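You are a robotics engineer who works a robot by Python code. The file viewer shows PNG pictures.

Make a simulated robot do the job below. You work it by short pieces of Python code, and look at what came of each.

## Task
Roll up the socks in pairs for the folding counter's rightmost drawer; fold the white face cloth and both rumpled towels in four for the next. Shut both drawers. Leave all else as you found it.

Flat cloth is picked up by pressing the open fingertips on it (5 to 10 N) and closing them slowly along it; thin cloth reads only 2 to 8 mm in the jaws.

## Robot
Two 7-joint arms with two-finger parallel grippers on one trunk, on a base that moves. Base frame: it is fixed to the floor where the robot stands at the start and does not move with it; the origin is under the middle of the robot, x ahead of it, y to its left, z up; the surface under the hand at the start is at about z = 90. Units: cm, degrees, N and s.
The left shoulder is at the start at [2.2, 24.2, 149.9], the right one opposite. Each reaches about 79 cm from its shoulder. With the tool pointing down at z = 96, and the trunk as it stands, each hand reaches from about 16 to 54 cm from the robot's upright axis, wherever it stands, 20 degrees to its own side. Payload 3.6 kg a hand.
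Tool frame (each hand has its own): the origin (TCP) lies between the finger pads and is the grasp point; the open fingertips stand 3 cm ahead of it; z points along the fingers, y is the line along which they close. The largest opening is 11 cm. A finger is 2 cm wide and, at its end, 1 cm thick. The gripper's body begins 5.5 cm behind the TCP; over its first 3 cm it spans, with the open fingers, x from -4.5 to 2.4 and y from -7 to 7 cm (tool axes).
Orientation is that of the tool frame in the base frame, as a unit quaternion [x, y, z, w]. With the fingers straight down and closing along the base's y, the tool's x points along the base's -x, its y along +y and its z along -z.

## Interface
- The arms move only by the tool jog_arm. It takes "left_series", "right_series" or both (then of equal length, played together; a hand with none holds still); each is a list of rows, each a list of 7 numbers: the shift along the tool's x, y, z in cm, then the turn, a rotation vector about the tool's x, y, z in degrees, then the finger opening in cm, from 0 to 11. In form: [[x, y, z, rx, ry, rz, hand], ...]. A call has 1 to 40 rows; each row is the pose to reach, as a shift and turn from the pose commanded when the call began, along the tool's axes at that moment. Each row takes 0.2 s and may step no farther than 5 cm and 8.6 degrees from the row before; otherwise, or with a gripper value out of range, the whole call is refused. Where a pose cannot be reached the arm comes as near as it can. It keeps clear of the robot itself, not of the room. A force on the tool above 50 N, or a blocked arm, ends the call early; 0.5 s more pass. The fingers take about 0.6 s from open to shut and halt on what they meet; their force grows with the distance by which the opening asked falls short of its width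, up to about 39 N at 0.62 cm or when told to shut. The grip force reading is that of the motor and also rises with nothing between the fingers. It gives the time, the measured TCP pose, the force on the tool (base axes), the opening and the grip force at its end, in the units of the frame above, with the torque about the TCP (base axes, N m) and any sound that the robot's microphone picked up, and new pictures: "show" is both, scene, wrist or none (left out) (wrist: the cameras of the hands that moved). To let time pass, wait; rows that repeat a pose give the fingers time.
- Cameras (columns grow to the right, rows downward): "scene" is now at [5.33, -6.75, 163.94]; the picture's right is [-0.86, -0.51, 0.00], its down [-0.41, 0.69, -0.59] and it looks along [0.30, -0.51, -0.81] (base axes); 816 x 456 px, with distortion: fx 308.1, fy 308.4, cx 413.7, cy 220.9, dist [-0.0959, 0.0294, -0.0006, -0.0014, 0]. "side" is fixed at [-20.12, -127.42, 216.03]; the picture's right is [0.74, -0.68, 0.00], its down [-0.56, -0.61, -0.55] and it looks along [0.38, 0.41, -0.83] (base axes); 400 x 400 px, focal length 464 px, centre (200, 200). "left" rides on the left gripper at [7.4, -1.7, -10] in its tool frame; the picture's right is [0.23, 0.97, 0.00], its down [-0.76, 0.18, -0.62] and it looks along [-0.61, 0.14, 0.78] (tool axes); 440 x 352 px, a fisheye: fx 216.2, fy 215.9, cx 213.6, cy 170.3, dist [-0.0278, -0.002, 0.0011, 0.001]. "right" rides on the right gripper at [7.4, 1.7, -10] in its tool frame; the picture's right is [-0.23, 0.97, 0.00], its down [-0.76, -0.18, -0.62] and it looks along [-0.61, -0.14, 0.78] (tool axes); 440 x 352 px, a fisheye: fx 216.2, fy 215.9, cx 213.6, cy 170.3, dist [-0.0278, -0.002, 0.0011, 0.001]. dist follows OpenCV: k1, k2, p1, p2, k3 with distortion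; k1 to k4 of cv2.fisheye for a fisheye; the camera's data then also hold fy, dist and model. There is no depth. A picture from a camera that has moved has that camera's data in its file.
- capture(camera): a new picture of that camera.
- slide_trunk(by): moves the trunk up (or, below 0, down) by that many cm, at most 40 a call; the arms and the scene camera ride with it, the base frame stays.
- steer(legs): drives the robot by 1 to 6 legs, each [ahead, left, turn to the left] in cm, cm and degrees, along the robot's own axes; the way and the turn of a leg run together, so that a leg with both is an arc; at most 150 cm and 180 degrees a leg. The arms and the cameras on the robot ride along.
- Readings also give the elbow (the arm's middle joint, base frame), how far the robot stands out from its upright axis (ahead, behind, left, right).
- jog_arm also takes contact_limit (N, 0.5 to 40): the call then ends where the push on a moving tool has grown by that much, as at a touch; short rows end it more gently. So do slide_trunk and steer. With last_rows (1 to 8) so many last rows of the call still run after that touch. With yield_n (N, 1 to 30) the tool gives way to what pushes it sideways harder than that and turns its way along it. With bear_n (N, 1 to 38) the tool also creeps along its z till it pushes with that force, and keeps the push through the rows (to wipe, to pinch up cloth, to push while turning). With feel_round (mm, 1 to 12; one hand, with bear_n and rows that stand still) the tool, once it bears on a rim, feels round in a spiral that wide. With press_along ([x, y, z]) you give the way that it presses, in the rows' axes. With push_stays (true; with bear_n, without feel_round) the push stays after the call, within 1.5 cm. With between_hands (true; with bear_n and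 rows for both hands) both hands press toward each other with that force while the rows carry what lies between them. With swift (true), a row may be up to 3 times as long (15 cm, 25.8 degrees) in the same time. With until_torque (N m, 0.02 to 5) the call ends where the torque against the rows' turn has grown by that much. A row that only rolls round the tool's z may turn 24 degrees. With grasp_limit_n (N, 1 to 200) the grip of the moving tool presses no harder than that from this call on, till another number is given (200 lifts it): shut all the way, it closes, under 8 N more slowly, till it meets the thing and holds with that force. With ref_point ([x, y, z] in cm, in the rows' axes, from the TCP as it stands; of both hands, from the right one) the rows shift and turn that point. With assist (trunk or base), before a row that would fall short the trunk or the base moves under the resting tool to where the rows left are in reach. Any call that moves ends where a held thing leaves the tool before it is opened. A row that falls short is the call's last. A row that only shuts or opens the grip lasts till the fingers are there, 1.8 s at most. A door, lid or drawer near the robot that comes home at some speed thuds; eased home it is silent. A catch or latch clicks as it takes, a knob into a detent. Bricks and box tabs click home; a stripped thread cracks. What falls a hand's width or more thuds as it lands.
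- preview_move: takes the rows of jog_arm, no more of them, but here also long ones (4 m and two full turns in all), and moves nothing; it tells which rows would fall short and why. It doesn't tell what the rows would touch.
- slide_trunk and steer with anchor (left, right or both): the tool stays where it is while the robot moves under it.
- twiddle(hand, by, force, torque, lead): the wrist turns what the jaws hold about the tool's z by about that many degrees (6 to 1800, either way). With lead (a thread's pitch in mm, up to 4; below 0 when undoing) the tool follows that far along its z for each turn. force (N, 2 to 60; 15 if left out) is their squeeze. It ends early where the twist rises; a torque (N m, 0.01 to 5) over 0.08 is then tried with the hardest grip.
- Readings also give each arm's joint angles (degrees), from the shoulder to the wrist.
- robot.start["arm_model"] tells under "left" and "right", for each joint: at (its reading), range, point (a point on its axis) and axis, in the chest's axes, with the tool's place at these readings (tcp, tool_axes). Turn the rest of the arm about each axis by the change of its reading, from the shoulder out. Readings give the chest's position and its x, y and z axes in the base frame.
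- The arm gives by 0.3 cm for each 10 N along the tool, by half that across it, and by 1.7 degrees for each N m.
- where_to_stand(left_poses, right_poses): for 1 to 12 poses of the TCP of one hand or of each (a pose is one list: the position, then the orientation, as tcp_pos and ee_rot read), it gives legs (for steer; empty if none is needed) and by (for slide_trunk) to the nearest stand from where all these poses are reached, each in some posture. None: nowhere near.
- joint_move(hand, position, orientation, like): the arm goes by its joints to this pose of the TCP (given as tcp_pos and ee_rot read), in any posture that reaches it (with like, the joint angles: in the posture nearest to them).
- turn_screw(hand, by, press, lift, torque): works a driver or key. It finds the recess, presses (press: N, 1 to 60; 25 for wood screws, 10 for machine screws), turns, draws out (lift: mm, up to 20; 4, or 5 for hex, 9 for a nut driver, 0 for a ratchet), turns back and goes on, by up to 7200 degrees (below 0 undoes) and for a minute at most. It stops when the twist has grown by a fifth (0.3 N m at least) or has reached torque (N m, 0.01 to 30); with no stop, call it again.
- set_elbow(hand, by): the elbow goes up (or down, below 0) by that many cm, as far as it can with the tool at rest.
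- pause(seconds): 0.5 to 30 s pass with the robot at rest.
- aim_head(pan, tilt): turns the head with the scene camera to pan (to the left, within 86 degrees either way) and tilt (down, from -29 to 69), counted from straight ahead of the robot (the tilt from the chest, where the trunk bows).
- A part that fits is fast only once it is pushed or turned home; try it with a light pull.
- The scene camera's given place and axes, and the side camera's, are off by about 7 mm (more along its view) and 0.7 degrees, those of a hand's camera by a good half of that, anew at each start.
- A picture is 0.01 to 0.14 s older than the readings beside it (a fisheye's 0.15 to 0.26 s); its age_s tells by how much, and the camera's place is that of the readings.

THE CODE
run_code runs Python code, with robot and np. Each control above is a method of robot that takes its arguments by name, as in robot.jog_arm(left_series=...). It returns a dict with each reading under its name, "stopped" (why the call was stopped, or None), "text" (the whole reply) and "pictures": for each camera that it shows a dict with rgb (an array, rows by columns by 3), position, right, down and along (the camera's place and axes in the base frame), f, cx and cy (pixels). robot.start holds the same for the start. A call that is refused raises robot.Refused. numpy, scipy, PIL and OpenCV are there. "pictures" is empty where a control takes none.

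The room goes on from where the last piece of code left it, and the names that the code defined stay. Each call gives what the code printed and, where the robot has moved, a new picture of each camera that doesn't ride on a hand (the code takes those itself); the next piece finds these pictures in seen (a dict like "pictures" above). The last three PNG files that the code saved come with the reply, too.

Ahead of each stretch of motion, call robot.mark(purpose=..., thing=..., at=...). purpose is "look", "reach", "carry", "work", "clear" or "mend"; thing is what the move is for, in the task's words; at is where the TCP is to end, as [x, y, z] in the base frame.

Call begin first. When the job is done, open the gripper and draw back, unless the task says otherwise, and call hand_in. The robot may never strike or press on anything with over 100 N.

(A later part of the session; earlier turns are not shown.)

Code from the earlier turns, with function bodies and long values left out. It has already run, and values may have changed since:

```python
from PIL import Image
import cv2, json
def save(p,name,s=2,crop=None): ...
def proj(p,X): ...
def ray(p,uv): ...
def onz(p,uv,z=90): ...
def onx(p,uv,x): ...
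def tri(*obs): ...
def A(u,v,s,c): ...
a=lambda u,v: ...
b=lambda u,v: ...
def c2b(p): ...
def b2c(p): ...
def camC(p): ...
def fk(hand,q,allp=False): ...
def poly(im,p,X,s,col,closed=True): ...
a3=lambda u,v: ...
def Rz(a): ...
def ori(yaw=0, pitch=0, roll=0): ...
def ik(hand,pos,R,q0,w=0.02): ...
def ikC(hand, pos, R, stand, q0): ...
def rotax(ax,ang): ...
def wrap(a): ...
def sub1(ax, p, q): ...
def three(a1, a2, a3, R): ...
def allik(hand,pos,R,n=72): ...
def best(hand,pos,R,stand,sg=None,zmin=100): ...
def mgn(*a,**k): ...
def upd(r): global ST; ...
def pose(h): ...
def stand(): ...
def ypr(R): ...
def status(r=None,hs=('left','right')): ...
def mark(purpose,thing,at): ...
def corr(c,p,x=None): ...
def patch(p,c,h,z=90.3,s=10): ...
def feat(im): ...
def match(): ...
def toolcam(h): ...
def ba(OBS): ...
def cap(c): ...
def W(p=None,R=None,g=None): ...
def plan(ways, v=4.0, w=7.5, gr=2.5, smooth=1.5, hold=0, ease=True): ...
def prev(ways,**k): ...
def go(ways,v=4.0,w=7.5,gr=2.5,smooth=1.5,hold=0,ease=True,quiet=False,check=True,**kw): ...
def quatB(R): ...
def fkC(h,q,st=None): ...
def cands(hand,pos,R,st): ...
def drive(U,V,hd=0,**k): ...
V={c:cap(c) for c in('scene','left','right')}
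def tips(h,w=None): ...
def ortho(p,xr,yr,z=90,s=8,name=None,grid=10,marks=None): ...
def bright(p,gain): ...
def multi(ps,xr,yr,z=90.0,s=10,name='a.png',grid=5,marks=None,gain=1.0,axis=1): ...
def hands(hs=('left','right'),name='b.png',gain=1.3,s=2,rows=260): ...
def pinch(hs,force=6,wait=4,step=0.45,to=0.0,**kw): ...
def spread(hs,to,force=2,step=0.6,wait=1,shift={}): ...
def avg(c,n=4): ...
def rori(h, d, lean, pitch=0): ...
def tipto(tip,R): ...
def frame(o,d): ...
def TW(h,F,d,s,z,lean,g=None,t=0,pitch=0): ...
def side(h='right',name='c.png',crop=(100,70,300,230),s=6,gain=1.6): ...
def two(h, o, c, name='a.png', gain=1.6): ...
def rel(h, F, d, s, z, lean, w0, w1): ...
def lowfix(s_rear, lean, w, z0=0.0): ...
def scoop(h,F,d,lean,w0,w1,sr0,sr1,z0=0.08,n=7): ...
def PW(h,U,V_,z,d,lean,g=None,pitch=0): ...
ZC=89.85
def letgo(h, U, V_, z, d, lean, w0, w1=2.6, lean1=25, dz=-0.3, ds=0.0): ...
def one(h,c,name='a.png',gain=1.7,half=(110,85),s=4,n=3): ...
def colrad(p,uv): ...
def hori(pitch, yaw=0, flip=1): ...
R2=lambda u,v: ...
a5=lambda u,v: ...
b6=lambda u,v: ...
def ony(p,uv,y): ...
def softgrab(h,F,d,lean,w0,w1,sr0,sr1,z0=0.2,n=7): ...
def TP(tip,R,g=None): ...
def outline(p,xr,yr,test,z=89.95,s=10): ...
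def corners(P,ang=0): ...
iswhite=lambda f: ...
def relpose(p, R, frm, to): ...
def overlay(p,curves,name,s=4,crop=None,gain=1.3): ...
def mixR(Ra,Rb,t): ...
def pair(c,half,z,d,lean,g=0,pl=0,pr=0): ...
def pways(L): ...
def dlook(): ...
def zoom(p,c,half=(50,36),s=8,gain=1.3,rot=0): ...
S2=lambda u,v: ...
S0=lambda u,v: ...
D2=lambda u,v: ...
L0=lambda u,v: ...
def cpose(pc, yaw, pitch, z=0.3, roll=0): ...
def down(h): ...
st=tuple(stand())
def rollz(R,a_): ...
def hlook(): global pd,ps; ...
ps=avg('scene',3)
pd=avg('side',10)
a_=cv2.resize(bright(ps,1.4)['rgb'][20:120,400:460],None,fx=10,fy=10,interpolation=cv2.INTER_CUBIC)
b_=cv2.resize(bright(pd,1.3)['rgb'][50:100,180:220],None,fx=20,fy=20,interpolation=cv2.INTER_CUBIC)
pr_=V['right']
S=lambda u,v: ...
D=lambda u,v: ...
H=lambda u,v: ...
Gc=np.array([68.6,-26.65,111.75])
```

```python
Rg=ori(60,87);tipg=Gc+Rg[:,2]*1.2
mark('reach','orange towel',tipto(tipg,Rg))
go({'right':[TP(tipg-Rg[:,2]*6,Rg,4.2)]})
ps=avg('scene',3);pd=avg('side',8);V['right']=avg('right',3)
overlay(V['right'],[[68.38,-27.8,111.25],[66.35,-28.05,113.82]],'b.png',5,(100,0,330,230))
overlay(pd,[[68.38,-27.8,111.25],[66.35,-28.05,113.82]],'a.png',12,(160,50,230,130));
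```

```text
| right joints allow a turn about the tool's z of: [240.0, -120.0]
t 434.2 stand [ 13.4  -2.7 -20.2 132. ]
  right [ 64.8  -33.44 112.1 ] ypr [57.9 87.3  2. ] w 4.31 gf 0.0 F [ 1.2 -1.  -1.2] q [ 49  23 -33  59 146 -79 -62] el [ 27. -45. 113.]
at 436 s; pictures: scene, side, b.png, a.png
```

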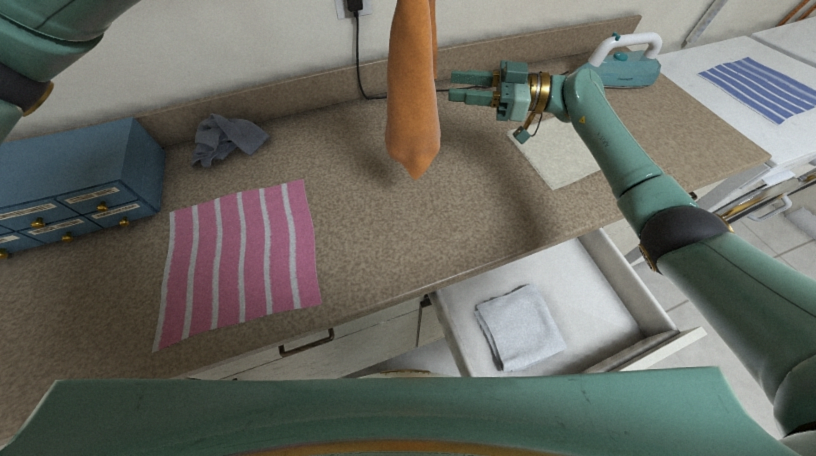

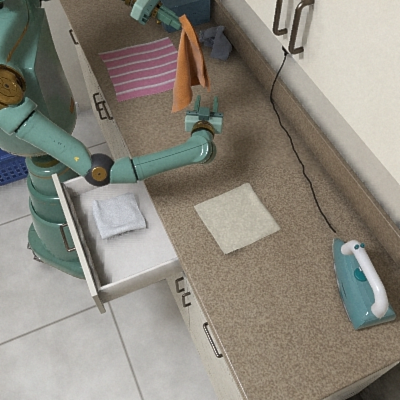

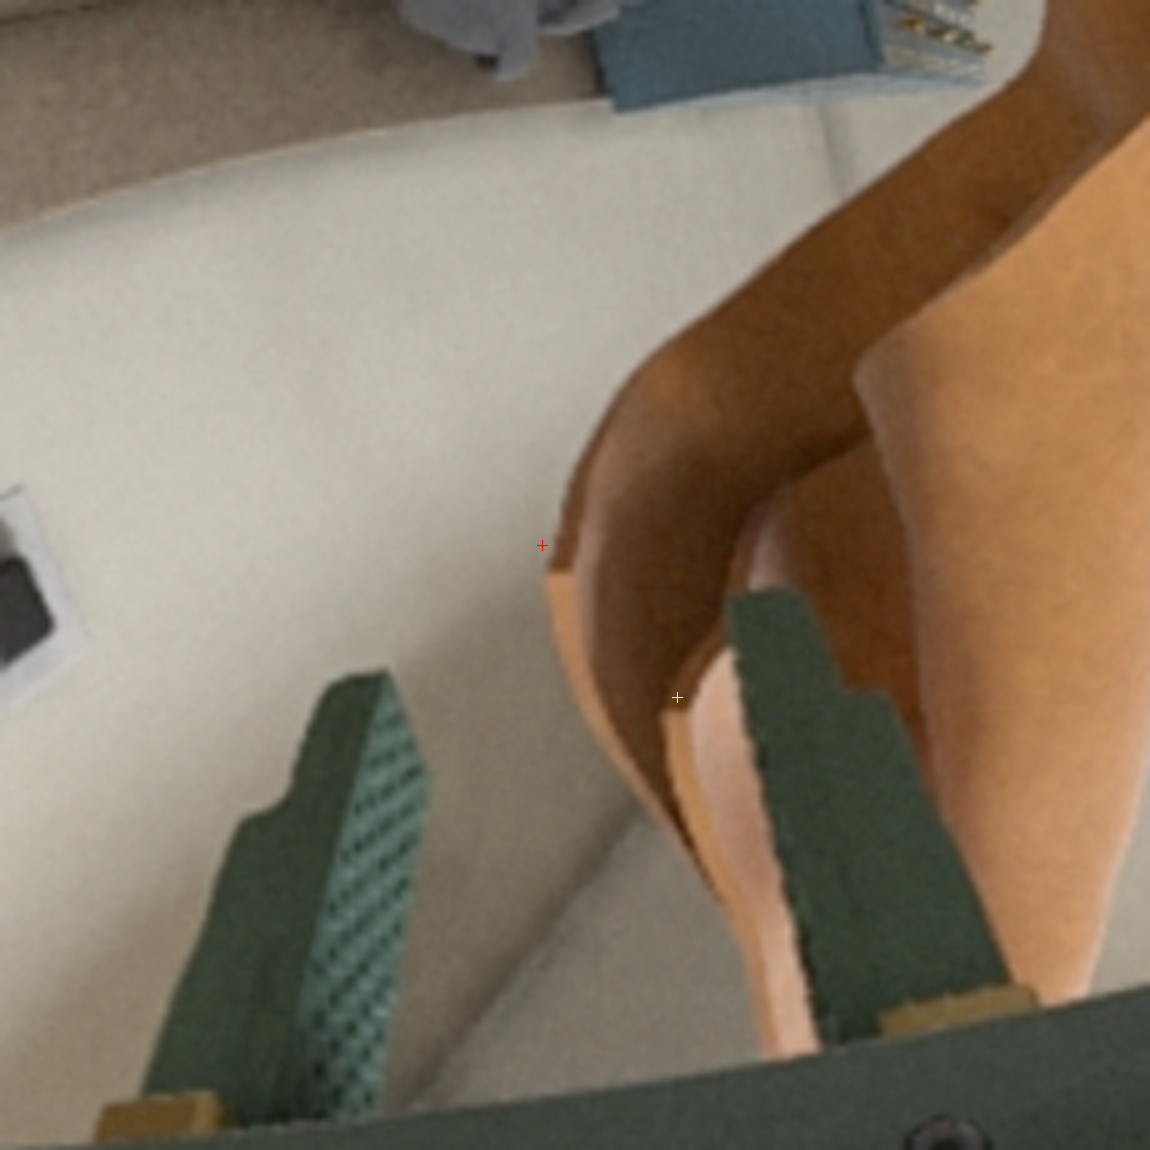

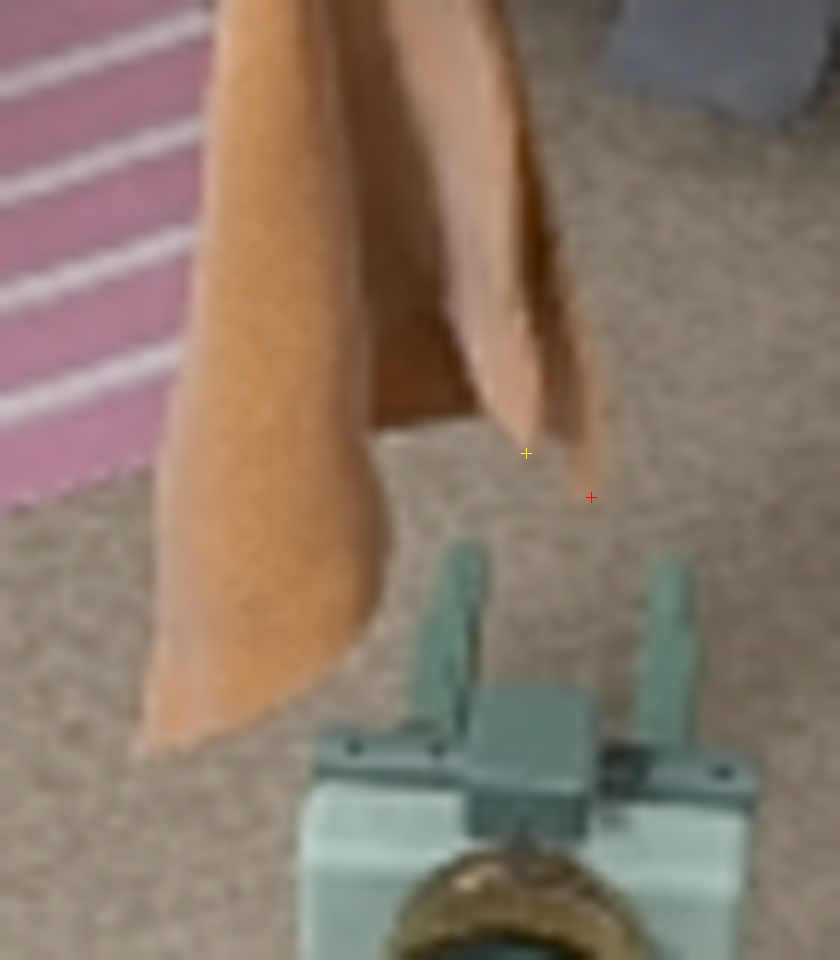

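```python
tipg=tipg+[0,0.1,0.3]
go({'right':[TP(tipg,Rg,3.2)]},v=1.8,quiet=True)
go({'right':[W(None,None,0)]},gr=4,ease=False,hold=1)
V['right']=avg('right',2);save(bright(V['right'],1.3),'b.png',5,crop=(100,0,330,230))
save(bright(avg('side',4),1.2),'a.png',12,crop=(160,50,230,130))
```

```text
| left_mean force: [-0.1, 0.15, -1.31]
  | right_mean force: [0.82, -0.81, -1.46]
  | right joints allow a turn about the tool's z of: [250.0, -120.0]
t 438.3 stand [ 13.4  -2.7 -20.2 132. ]
  right [ 67.63 -28.14 112.16] ypr [57.8 86.7  2. ] w 0.28 gf 38.6 F [ 1.  -0.5 -1.4] q [ 51  16 -34  57 140 -74 -63] el [ 29. -42. 113.]
at 442 s; pictures: scene, side, b.png, a.png
```

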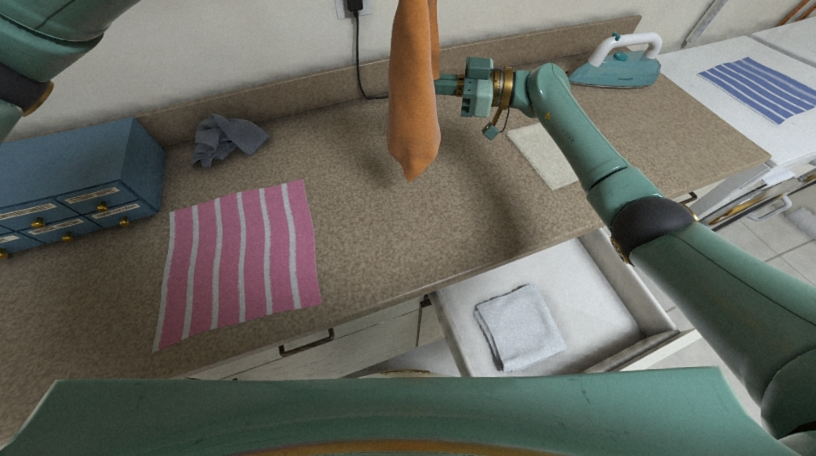

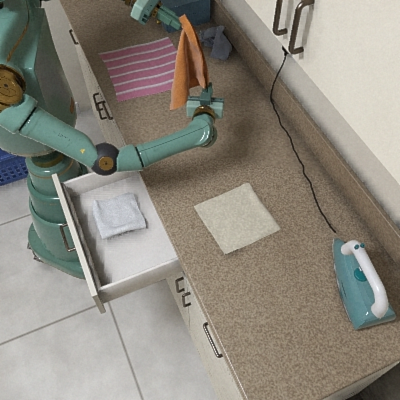

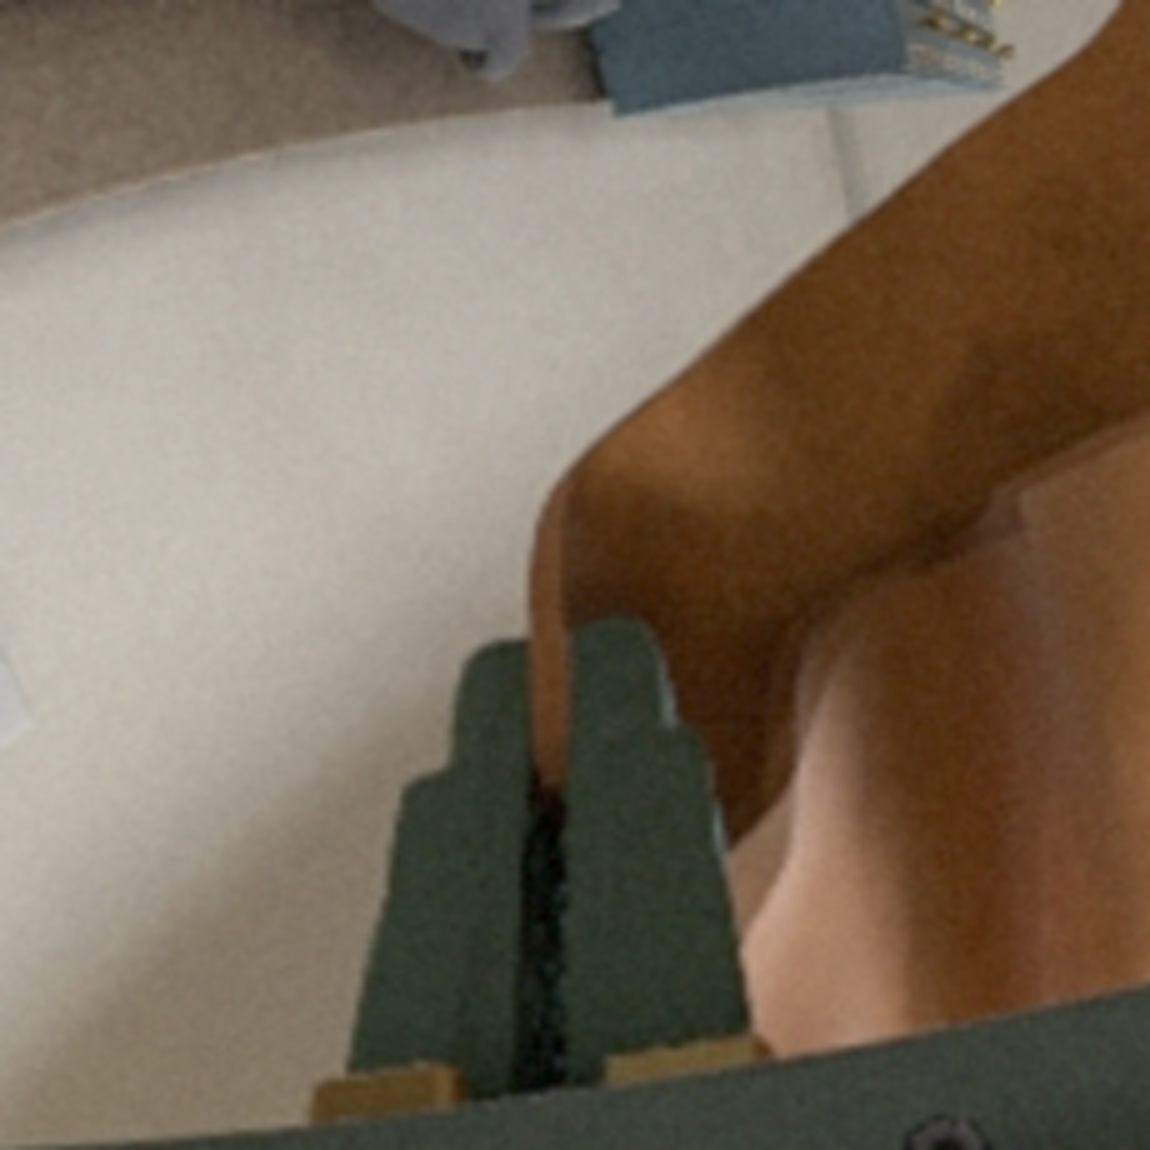

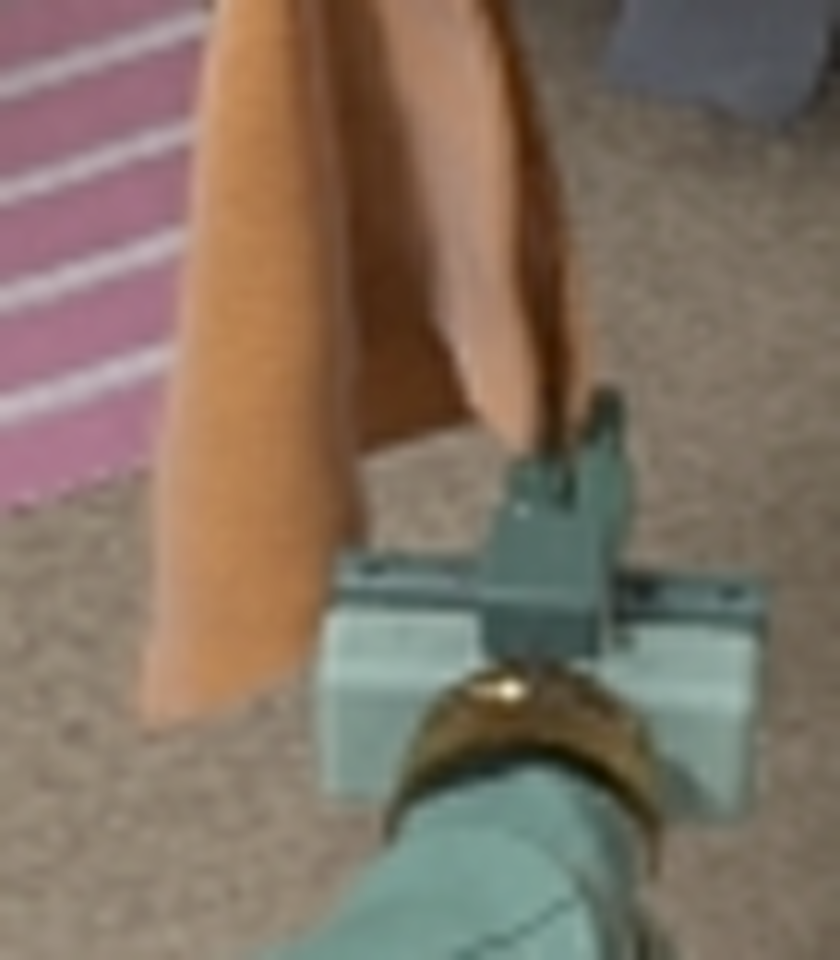

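```python
def tip(h): p,R=pose(h);return p+R[:,2]*3
tl,tr=tip('left'),tip('right');Rr=pose('right')[1]
d=-10;dv=np.array([np.cos(np.radians(d)),np.sin(np.radians(d)),0]);nv=np.array([-dv[1],dv[0],0])
m0=(tl+tr)/2;u0=(tl-tr)/np.linalg.norm(tl-tr);m1=np.array([73.0,-26.6,118.3]);L0=np.linalg.norm(tl-tr);print(L0)
RR1=rori('right',d,-30);ways={'left':[],'right':[]}
for t in np.linspace(0,1,7)[1:]:
    om=np.arccos(u0@nv);u=(np.sin((1-t)*om)*u0+np.sin(t*om)*nv)/np.sin(om);m=m0+(m1-m0)*t+[0,0,1.5*np.sin(np.pi*t)];L_=L0+(22.6-L0)*t-1.2*np.sin(np.pi*t)
    ways['left'].append(TP(m+u*L_/2,rollz(ori(-45+32*t,65-30*t),180*(1-t))));ways['right'].append(TP(m-u*L_/2,mixR(Rr,RR1,t)))
o,ab=plan(ways,v=2.5,w=7.5)
print(len(o['left_series']),np.round(o['left_series'][-1],1))
r=prev(ways,v=2.5,w=7.5)
```

```text
23.111426639501833
29 [-10.5 -12.8  11.1 -40.  -34.4 150.4   0. ]
29 rows: left hand would fall short: row 26, 27, 28, 29 (row 26: joint 3, 7 at its end (1 is at the shoulder); short by 0.3 cm and 115.0 degrees; another posture of the arm reaches the last pose; with assist the robot looks for a place from which the rows are in reach)
at 442 s; pictures: scene, side
```

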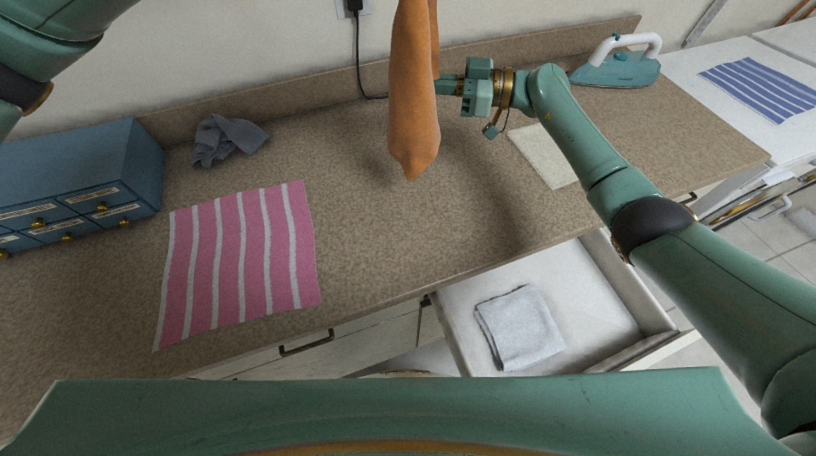

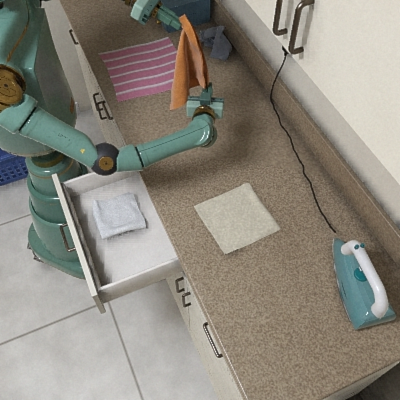

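```python
_plan0=plan
def plan(ways,*a_,**k):
    out,ab=_plan0(ways,*a_,**k)
    for key,rows in out.items():
        pv=np.zeros(3);new=[]
        for r_ in rows:
            rv=np.array(r_[3:6]);n_=np.linalg.norm(rv)
            if n_>90:
                alt=rv*(1-360/n_)
                if np.linalg.norm(alt-pv)<np.linalg.norm(rv-pv): rv=alt
            pv=rv;new.append(list(r_[:3])+[float(x) for x in rv]+[r_[6]])
        out[key]=new
    return out,ab
ways={'left':[],'right':[]}
for t in np.linspace(0,1,7)[1:]:
    om=np.arccos(u0@nv);u=(np.sin((1-t)*om)*u0+np.sin(t*om)*nv)/np.sin(om);m=m0+(m1-m0)*t+[0,0,1.5*np.sin(np.pi*t)];L_=L0+(22.6-L0)*t-1.2*np.sin(np.pi*t)
    ways['left'].append(TP(m+u*L_/2,rollz(ori(-45+20*t,65-30*t),180*(1-t))));ways['right'].append(TP(m-u*L_/2,mixR(Rr,RR1,t)))
r=prev(ways,v=2.5,w=7.5)
if 'every row' in r['text']:
    mark('work','orange towel',ways['right'][-1][0])
    go(ways,v=2.5,w=7.5)
```

```text
28 rows: every row is in reach
  | left joints allow a turn about the tool's z of: [260.0, -90.0]
  | right joints allow a turn about the tool's z of: [190.0, -140.0]
t 448.4 stand [ 13.4  -2.7 -20.2 132.1]
  left [ 73.39 -14.74 120.7 ] ypr [-24.9  34.8   0. ] w 0.5 gf 4.1 F [-0.9 -0.3  0.1] q [  79   20  -61   86   82 -111   86] el [ 56.  16. 126.]
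  right [ 69.62 -37.44 120.91] ypr [ 80.   -0.1 -30.3] w 0.28 gf 39.4 F [-0.1  0.2 -1.2] q [ 88  22 -70  71  91 -96 -25] el [ 34. -46. 130.]
at 449 s; pictures: scene, side
```

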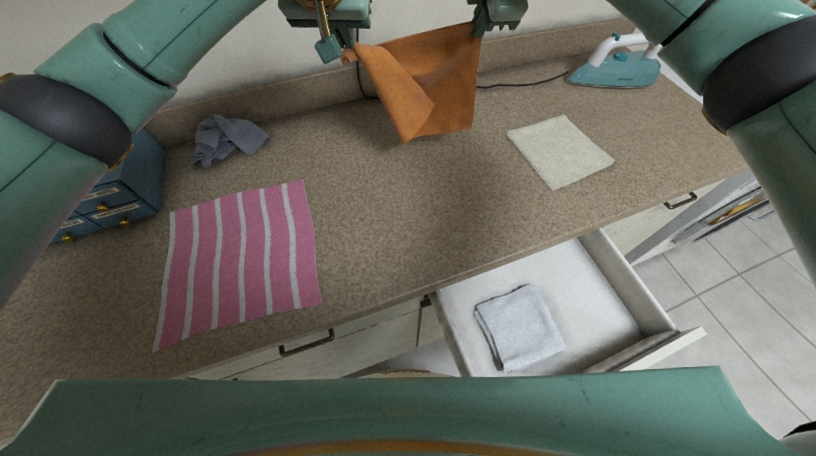

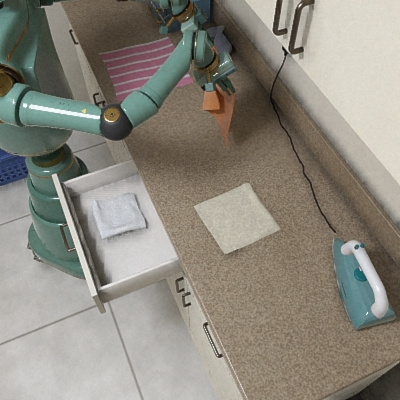

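```python
ps=avg('scene',3);save(bright(ps,1.3),'a.png',6,crop=(300,0,520,160));hands(rows=280)
```

```text
at 450 s; pictures: a.png, b.png
```

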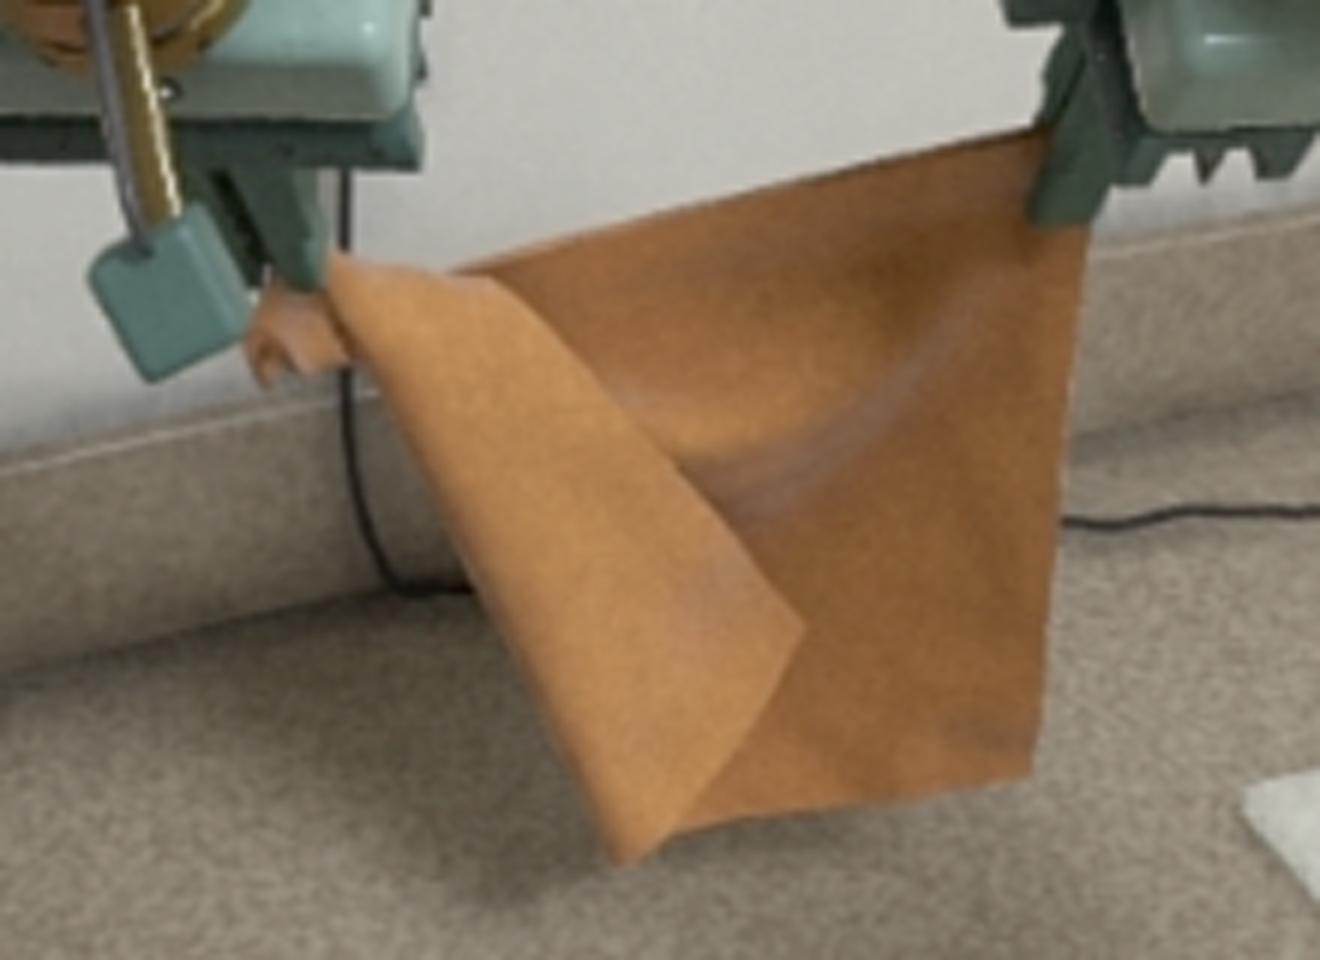

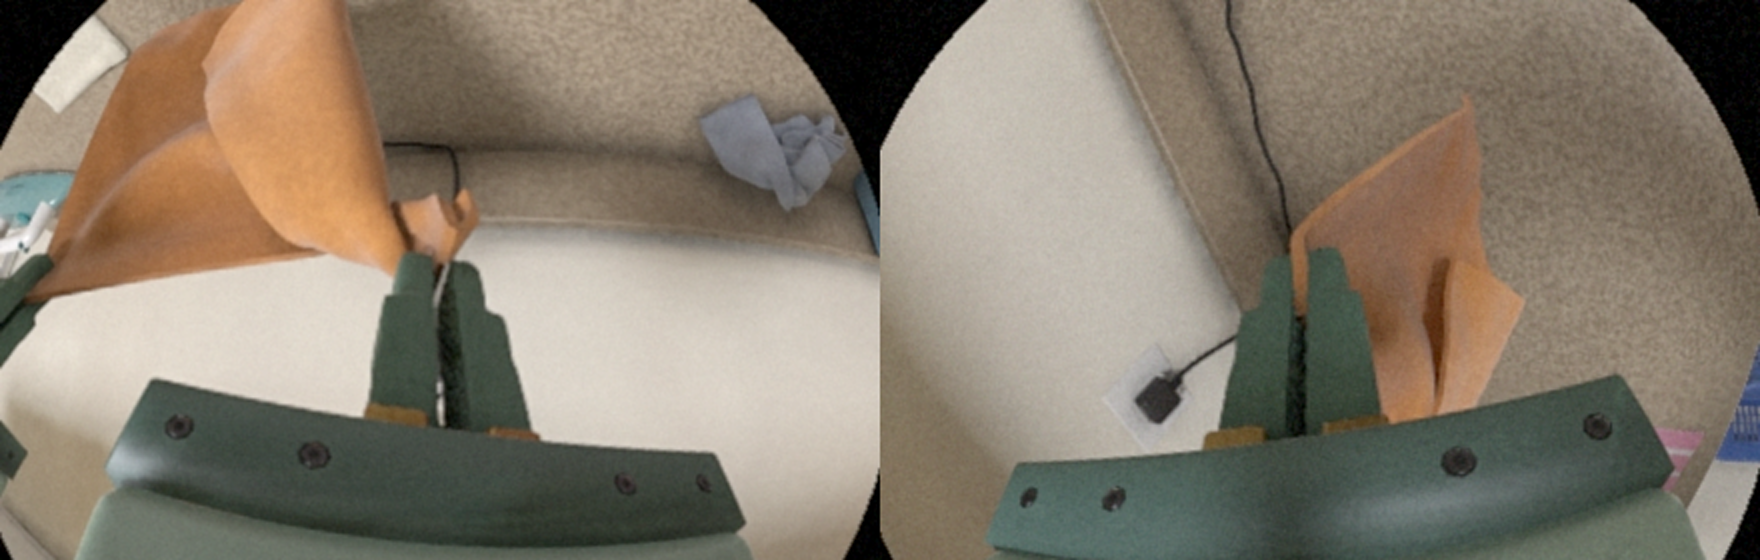

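```python
tl=tip('left')
ways={'left':[TP(tl+nv*0.6*t,rollz(ori(-25-12*t,35),228*t)) for t in np.linspace(0,1,7)[1:]]}
r=prev(ways,w=8)
if 'every row' in r['text']:
    mark('mend','orange towel',ways['left'][-1][0])
    go(ways,w=8)
```

```text
32 rows: every row is in reach
  | left joints allow a turn about the tool's z of: [10.0, -330.0]
t 456.8 stand [ 13.4  -2.7 -20.2 132.1]
  left [ 73.64 -13.79 120.75] ypr [ 89.7 -22.6 -27.4] w 0.31 gf 39.2 F [-0.6 -0.1 -0.2] q [  83   26  -67   88   87  -97 -158] el [ 57.  19. 128.]
at 457 s; pictures: scene, side
```

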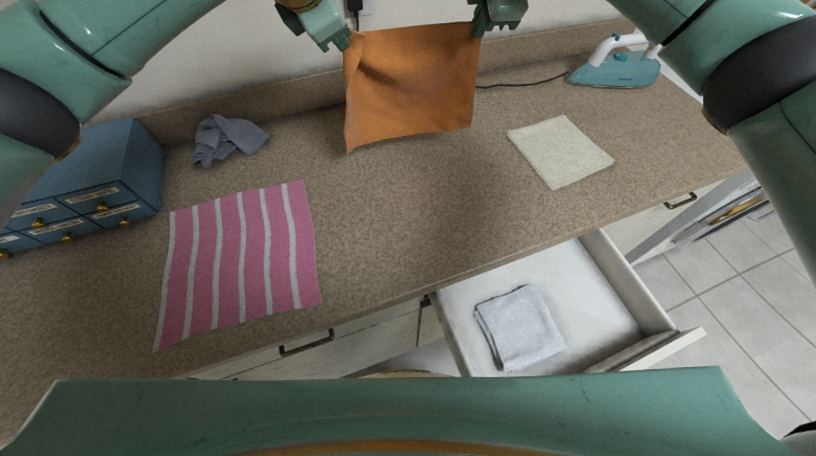

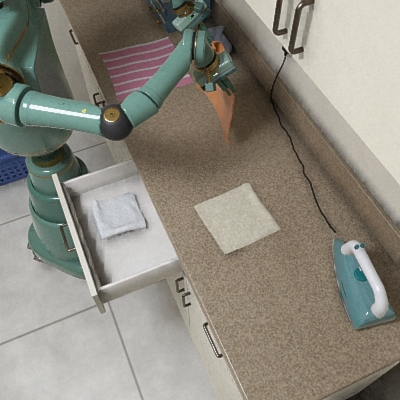

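```python
ps=avg('scene',3);pd=avg('side',4);save(bright(ps,1.3),'a.png',6,crop=(280,0,520,170));hands(rows=280)
print(tip('left'),tip('right'))
```

```text
[ 75.01 -14.82 118.29] [ 71.1  -37.72 118.31]
at 458 s; pictures: a.png, b.png
```

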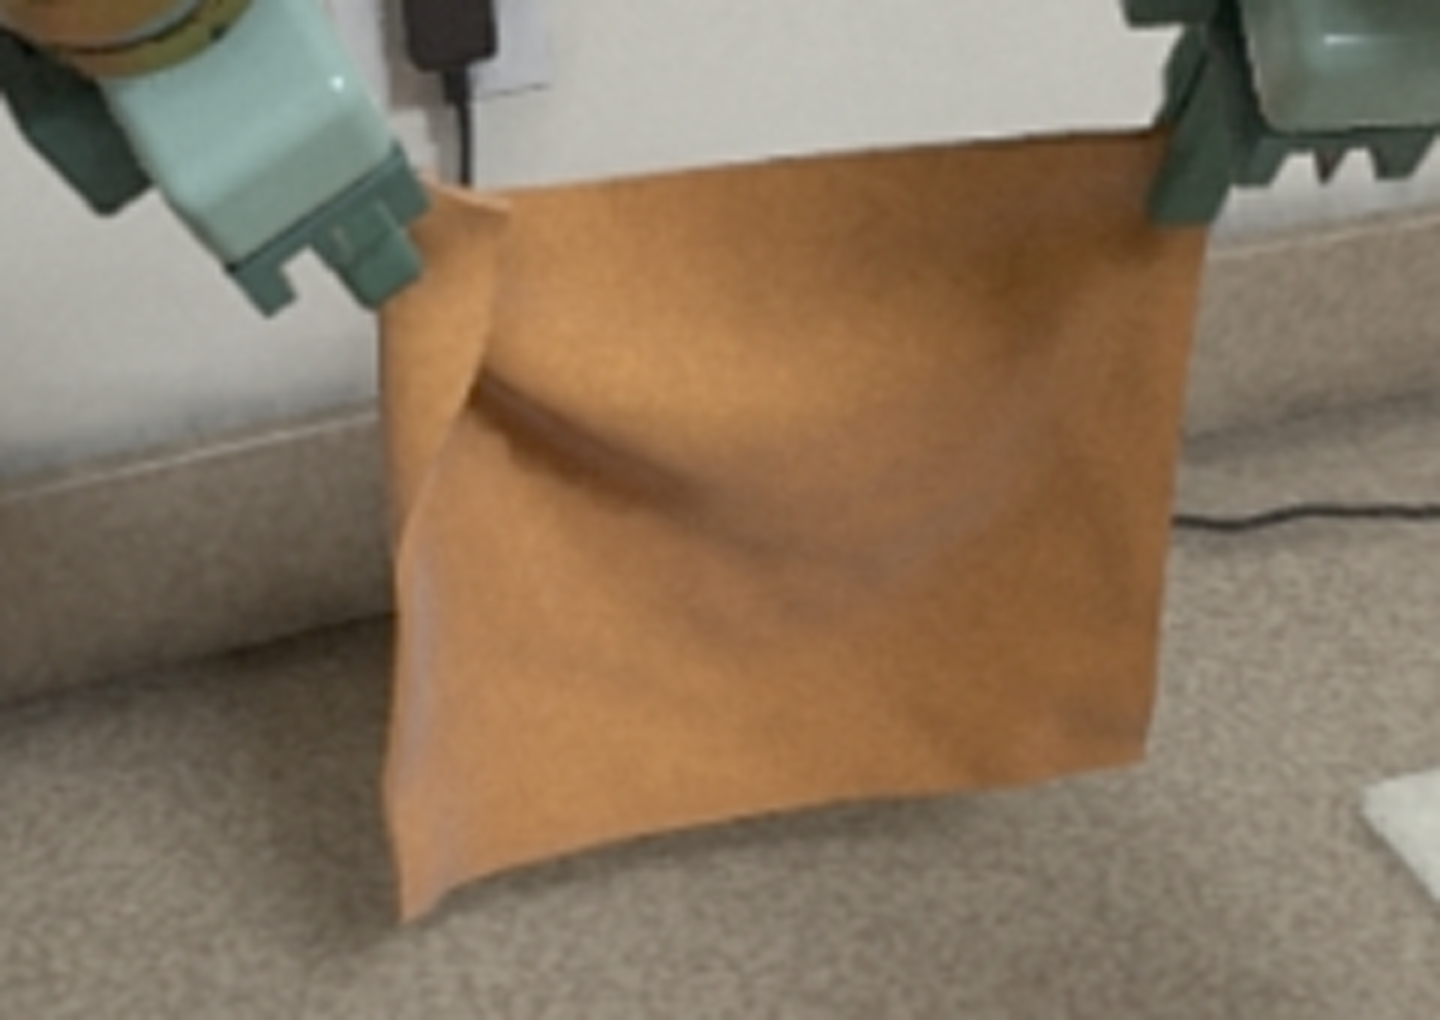

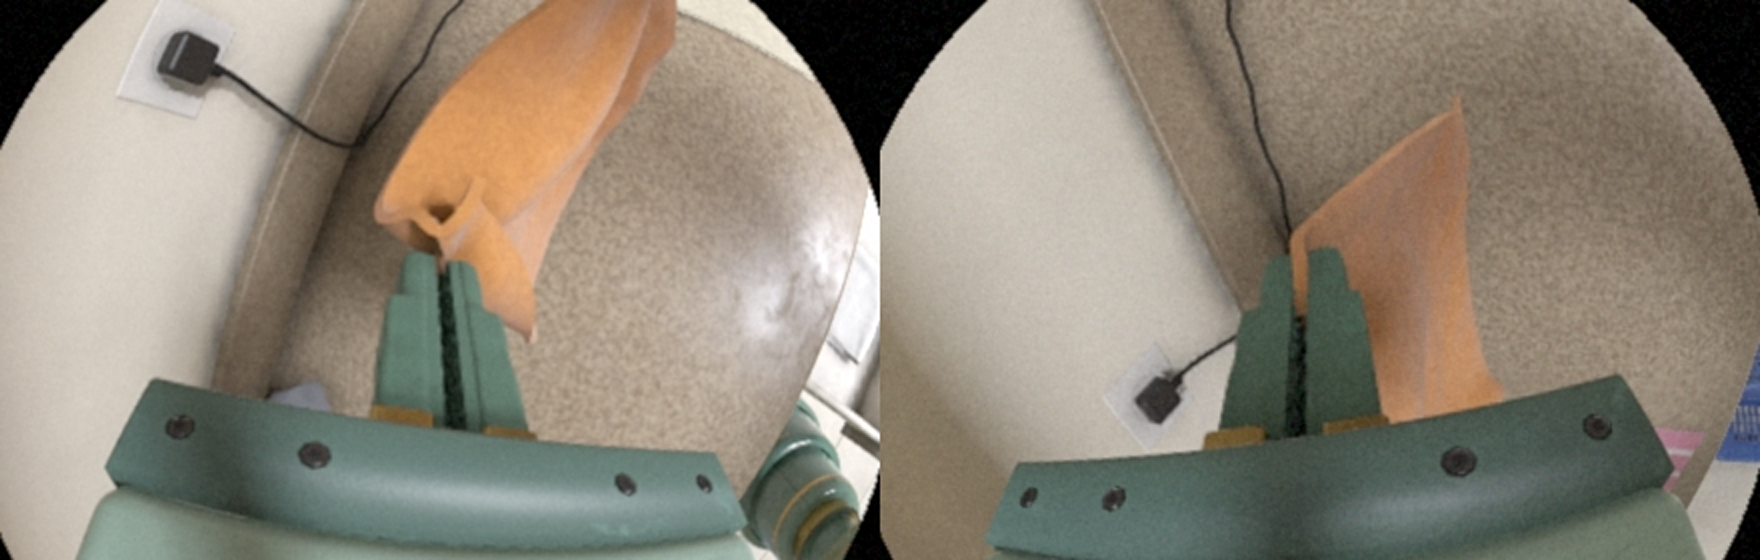

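```python
print('C2',tri((ps,A(405,922,6,(280,0))),(V['left'],A(533,343,2,(0,0)))))
print('C3',tri((ps,A(1143,762,6,(280,0))),(V['right'],A(1456-880,95,2,(0,0)))))
print('C1',tri((ps,A(508,207,6,(280,0))),(V['left'],A(478,178,2,(0,0)))))
tl,tr=tip('left'),tip('right')
def layways(prof,rolls):
    w={'left':[],'right':[]}
    for (s_,z,l),(yw,pt,rl) in zip(prof,rolls):
        a_=tl+dv*s_;b_=tr+dv*s_;a_[2]=ZC+z+0.3;b_[2]=ZC+z
        w['left'].append(TP(a_,rollz(ori(yw,pt),rl)));w['right'].append(TP(b_,rori('right',d,l)))
    return w
prof=[(-1.5,24.5,-30),(-8,22.0,-30),(-15,15,-32),(-22,7,-34),(-27.5,1.1,-35)]
for rolls in ([(-37,35,228)]*5,[(-37,35,228),(-37,35,228),(-37,35,235),(-30,35,255),(-25,35,275)],[(-37,35,228),(-37,35,228),(-37,35,235),(-37,35,245),(-37,35,255)],[(-37,35,228),(-37,35,228),(-45,35,228),(-55,35,228),(-65,35,228)]):
    r=prev(layways(prof,rolls),v=1.8)
```

```text
C2 (array([ 71.12, -10.89,  97.64]), array([0.26, 0.26]))
C3 (array([ 70.17, -39.87,  96.67]), array([0.11, 0.11]))
C1 (array([ 74.57, -18.52, 119.29]), array([0.04, 0.04]))
24 rows: every row is in reach
24 rows: every row is in reach
24 rows: every row is in reach
24 rows: every row is in reach
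at 458 s; pictures: scene, side
```

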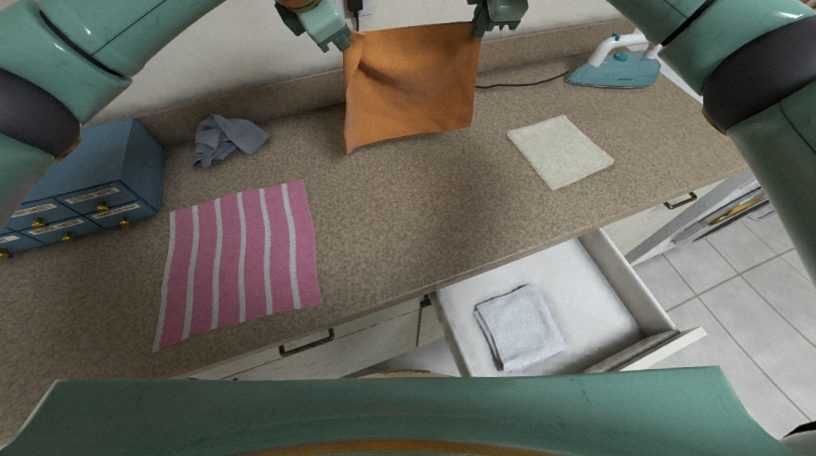

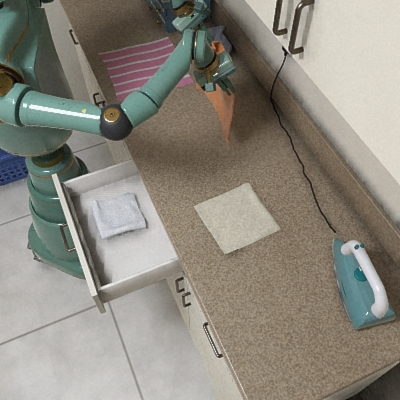

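```python
prof=[(-1.5,22.2,-30),(-8,19.3,-30),(-14,13.5,-32),(-20,7.5,-34),(-24,3.5,-35)]
ok=None
for rl in (320,300,285,275):
    rolls=[(-37,35,228),(-37,35,228),(-37,35,232),(-30,35,228+(rl-228)*0.5),(-25,35,rl)]
    ways=layways(prof,rolls);r=prev(ways,v=1.8)
    if 'every row' in r['text']: ok=rl;break
print(ok)
if ok:
    mark('carry','orange towel',ways['right'][-1][0])
    go(ways,v=1.8)
    ps=avg('scene',3);pd=avg('side',4);hands(rows=280)
    multi([ps,pd],(38,82),(-50,0),z=90.1,s=16,name='a.png',gain=1.2)
```

```text
25 rows: every row is in reach
320
  | left joints allow a turn about the tool's z of: [20.0, -330.0]
  | right joints allow a turn about the tool's z of: [230.0, -220.0]
t 463.0 stand [ 13.4  -2.7 -20.2 132. ]
  left [49.9  -9.81 95.99] ypr [ 20.6  26.2 -24.4] w 0.28 gf 39.0 F [-0.8 -0.1  0.1] q [  82   18 -123  122   55  -97 -172] el [ 56.  15. 124.]
  right [ 45.64 -33.21  95.87] ypr [ 80.1   0.1 -34.6] w 0.28 gf 39.1 F [ 0.1 -0.3 -0.6] q [ 51  50 -85 124  43 -82   7] el [ 17. -53. 117.]
at 463 s; pictures: scene, side, b.png, a.png
```

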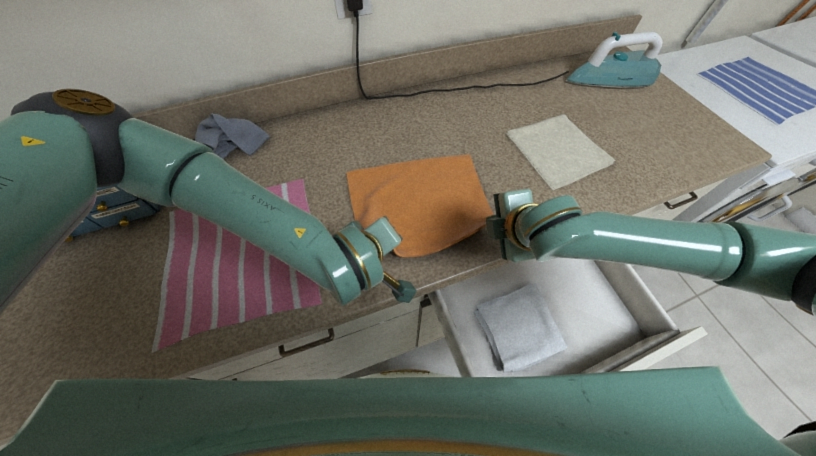

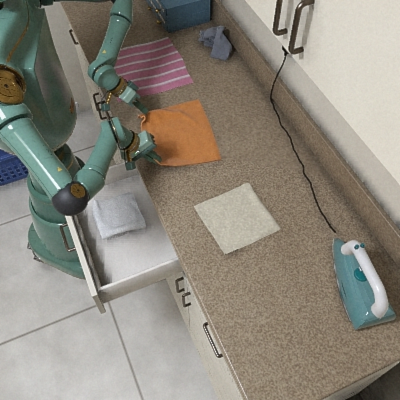

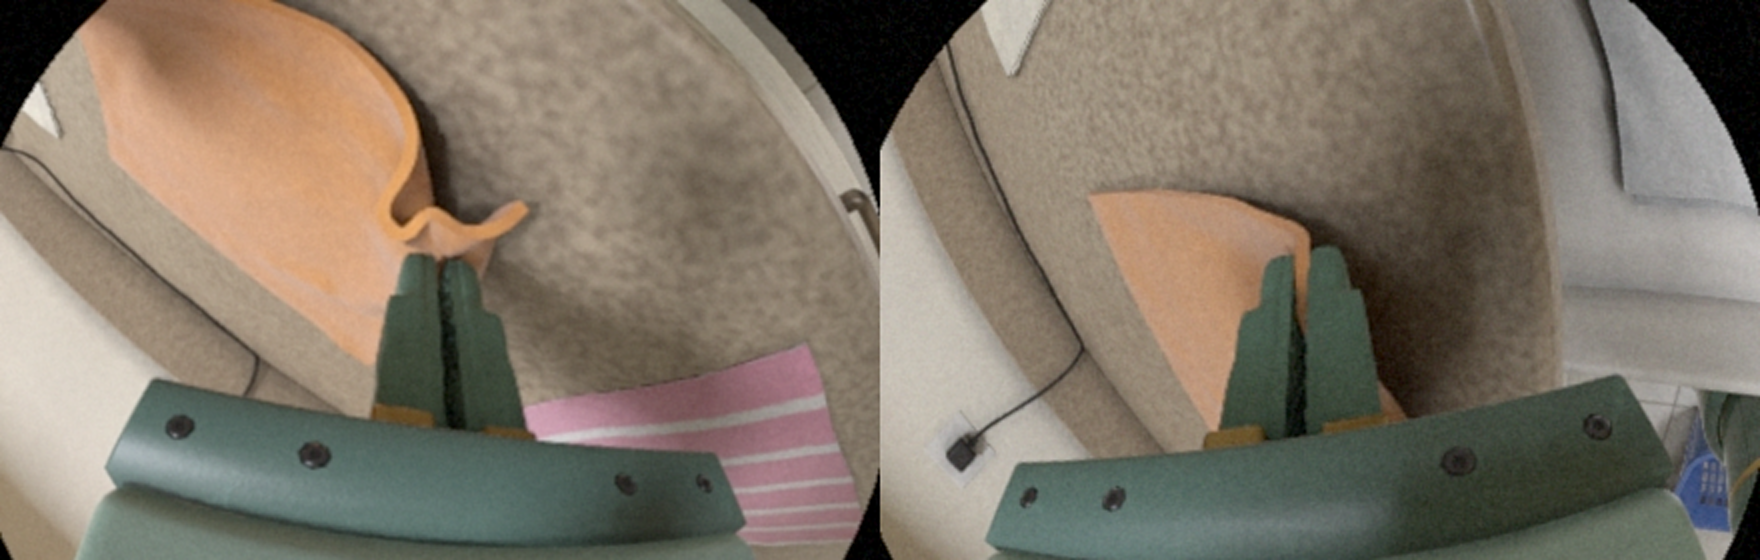

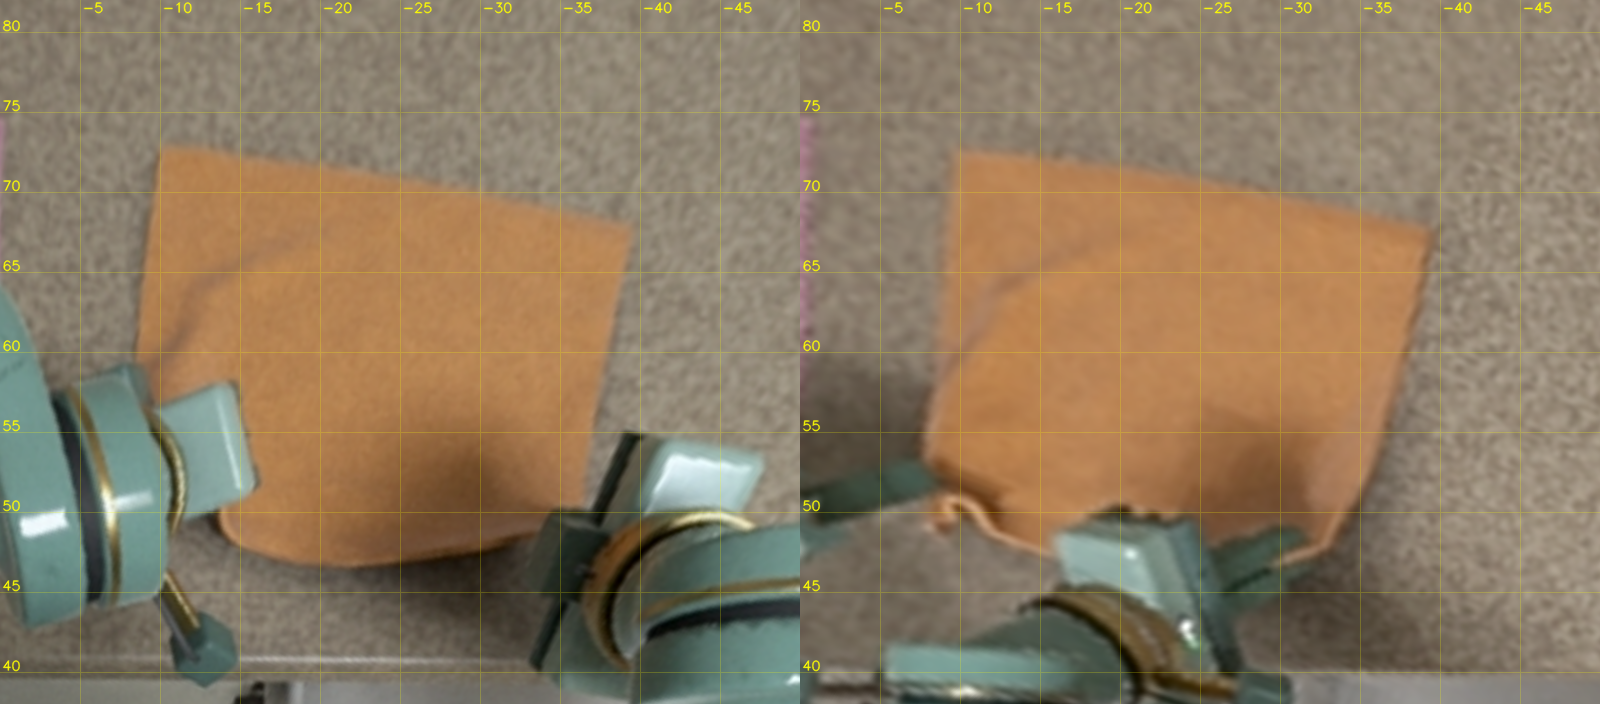

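```python
tl,tr=tip('left'),tip('right');Rl=pose('left')[1];Rr=pose('right')[1]
al=np.array([tl[0]-0.9,tl[1]+1.0,ZC+2.0]);ar=np.array([tr[0]-1.3,tr[1]-0.9,ZC+1.1])
mark('carry','orange towel',tipto(ar,Rr))
go({'left':[TP(al,Rl)],'right':[TP(ar,Rr)]},v=0.8,quiet=True)
hands(rows=280,name='c.png')
up=np.array([0,0,1.0])
ways={'left':[TP(al+up*z-dv*s_,Rl,g) for s_,z,g in[(0,0.1,1.0),(0,0.3,2.0),(0,0.6,3.0),(0.5,2,3.0)]],
      'right':[TP(ar+up*z-dv*s_,Rr,g) for s_,z,g in[(0,0.15,1.0),(0.5,0.4,2.0),(1.3,0.7,3.0),(3.0,1.1,3.0)]]}
mark('clear','orange towel',ways['right'][-1][0])
go(ways,v=1.2,gr=1.0,smooth=0,ease=False)
ps=avg('scene',3);pd=avg('side',4);hands(rows=280)
multi([ps,pd],(38,82),(-50,0),z=90.1,s=16,name='a.png',gain=1.2)
```

```text
| left joints allow a turn about the tool's z of: [20.0, -330.0]
  | right joints allow a turn about the tool's z of: [240.0, -220.0]
t 466.1 stand [ 13.4  -2.7 -20.2 132. ]
  left [48.51 -8.69 96.3 ] ypr [ 20.4  26.3 -24.1] w 2.97 gf 0.0 F [-0.9  0.   0.2] q [  82   19 -124  125   56 -101 -169] el [ 56.  16. 124.]
  right [ 41.44 -33.66  94.59] ypr [ 79.9  -0.  -34.7] w 2.97 gf 0.1 F [ 0.3 -0.5 -0.5] q [ 46  55 -86 129  36 -82   9] el [ 14. -54. 117.]
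at 466 s; pictures: scene, side, c.png, b.png, a.png
```

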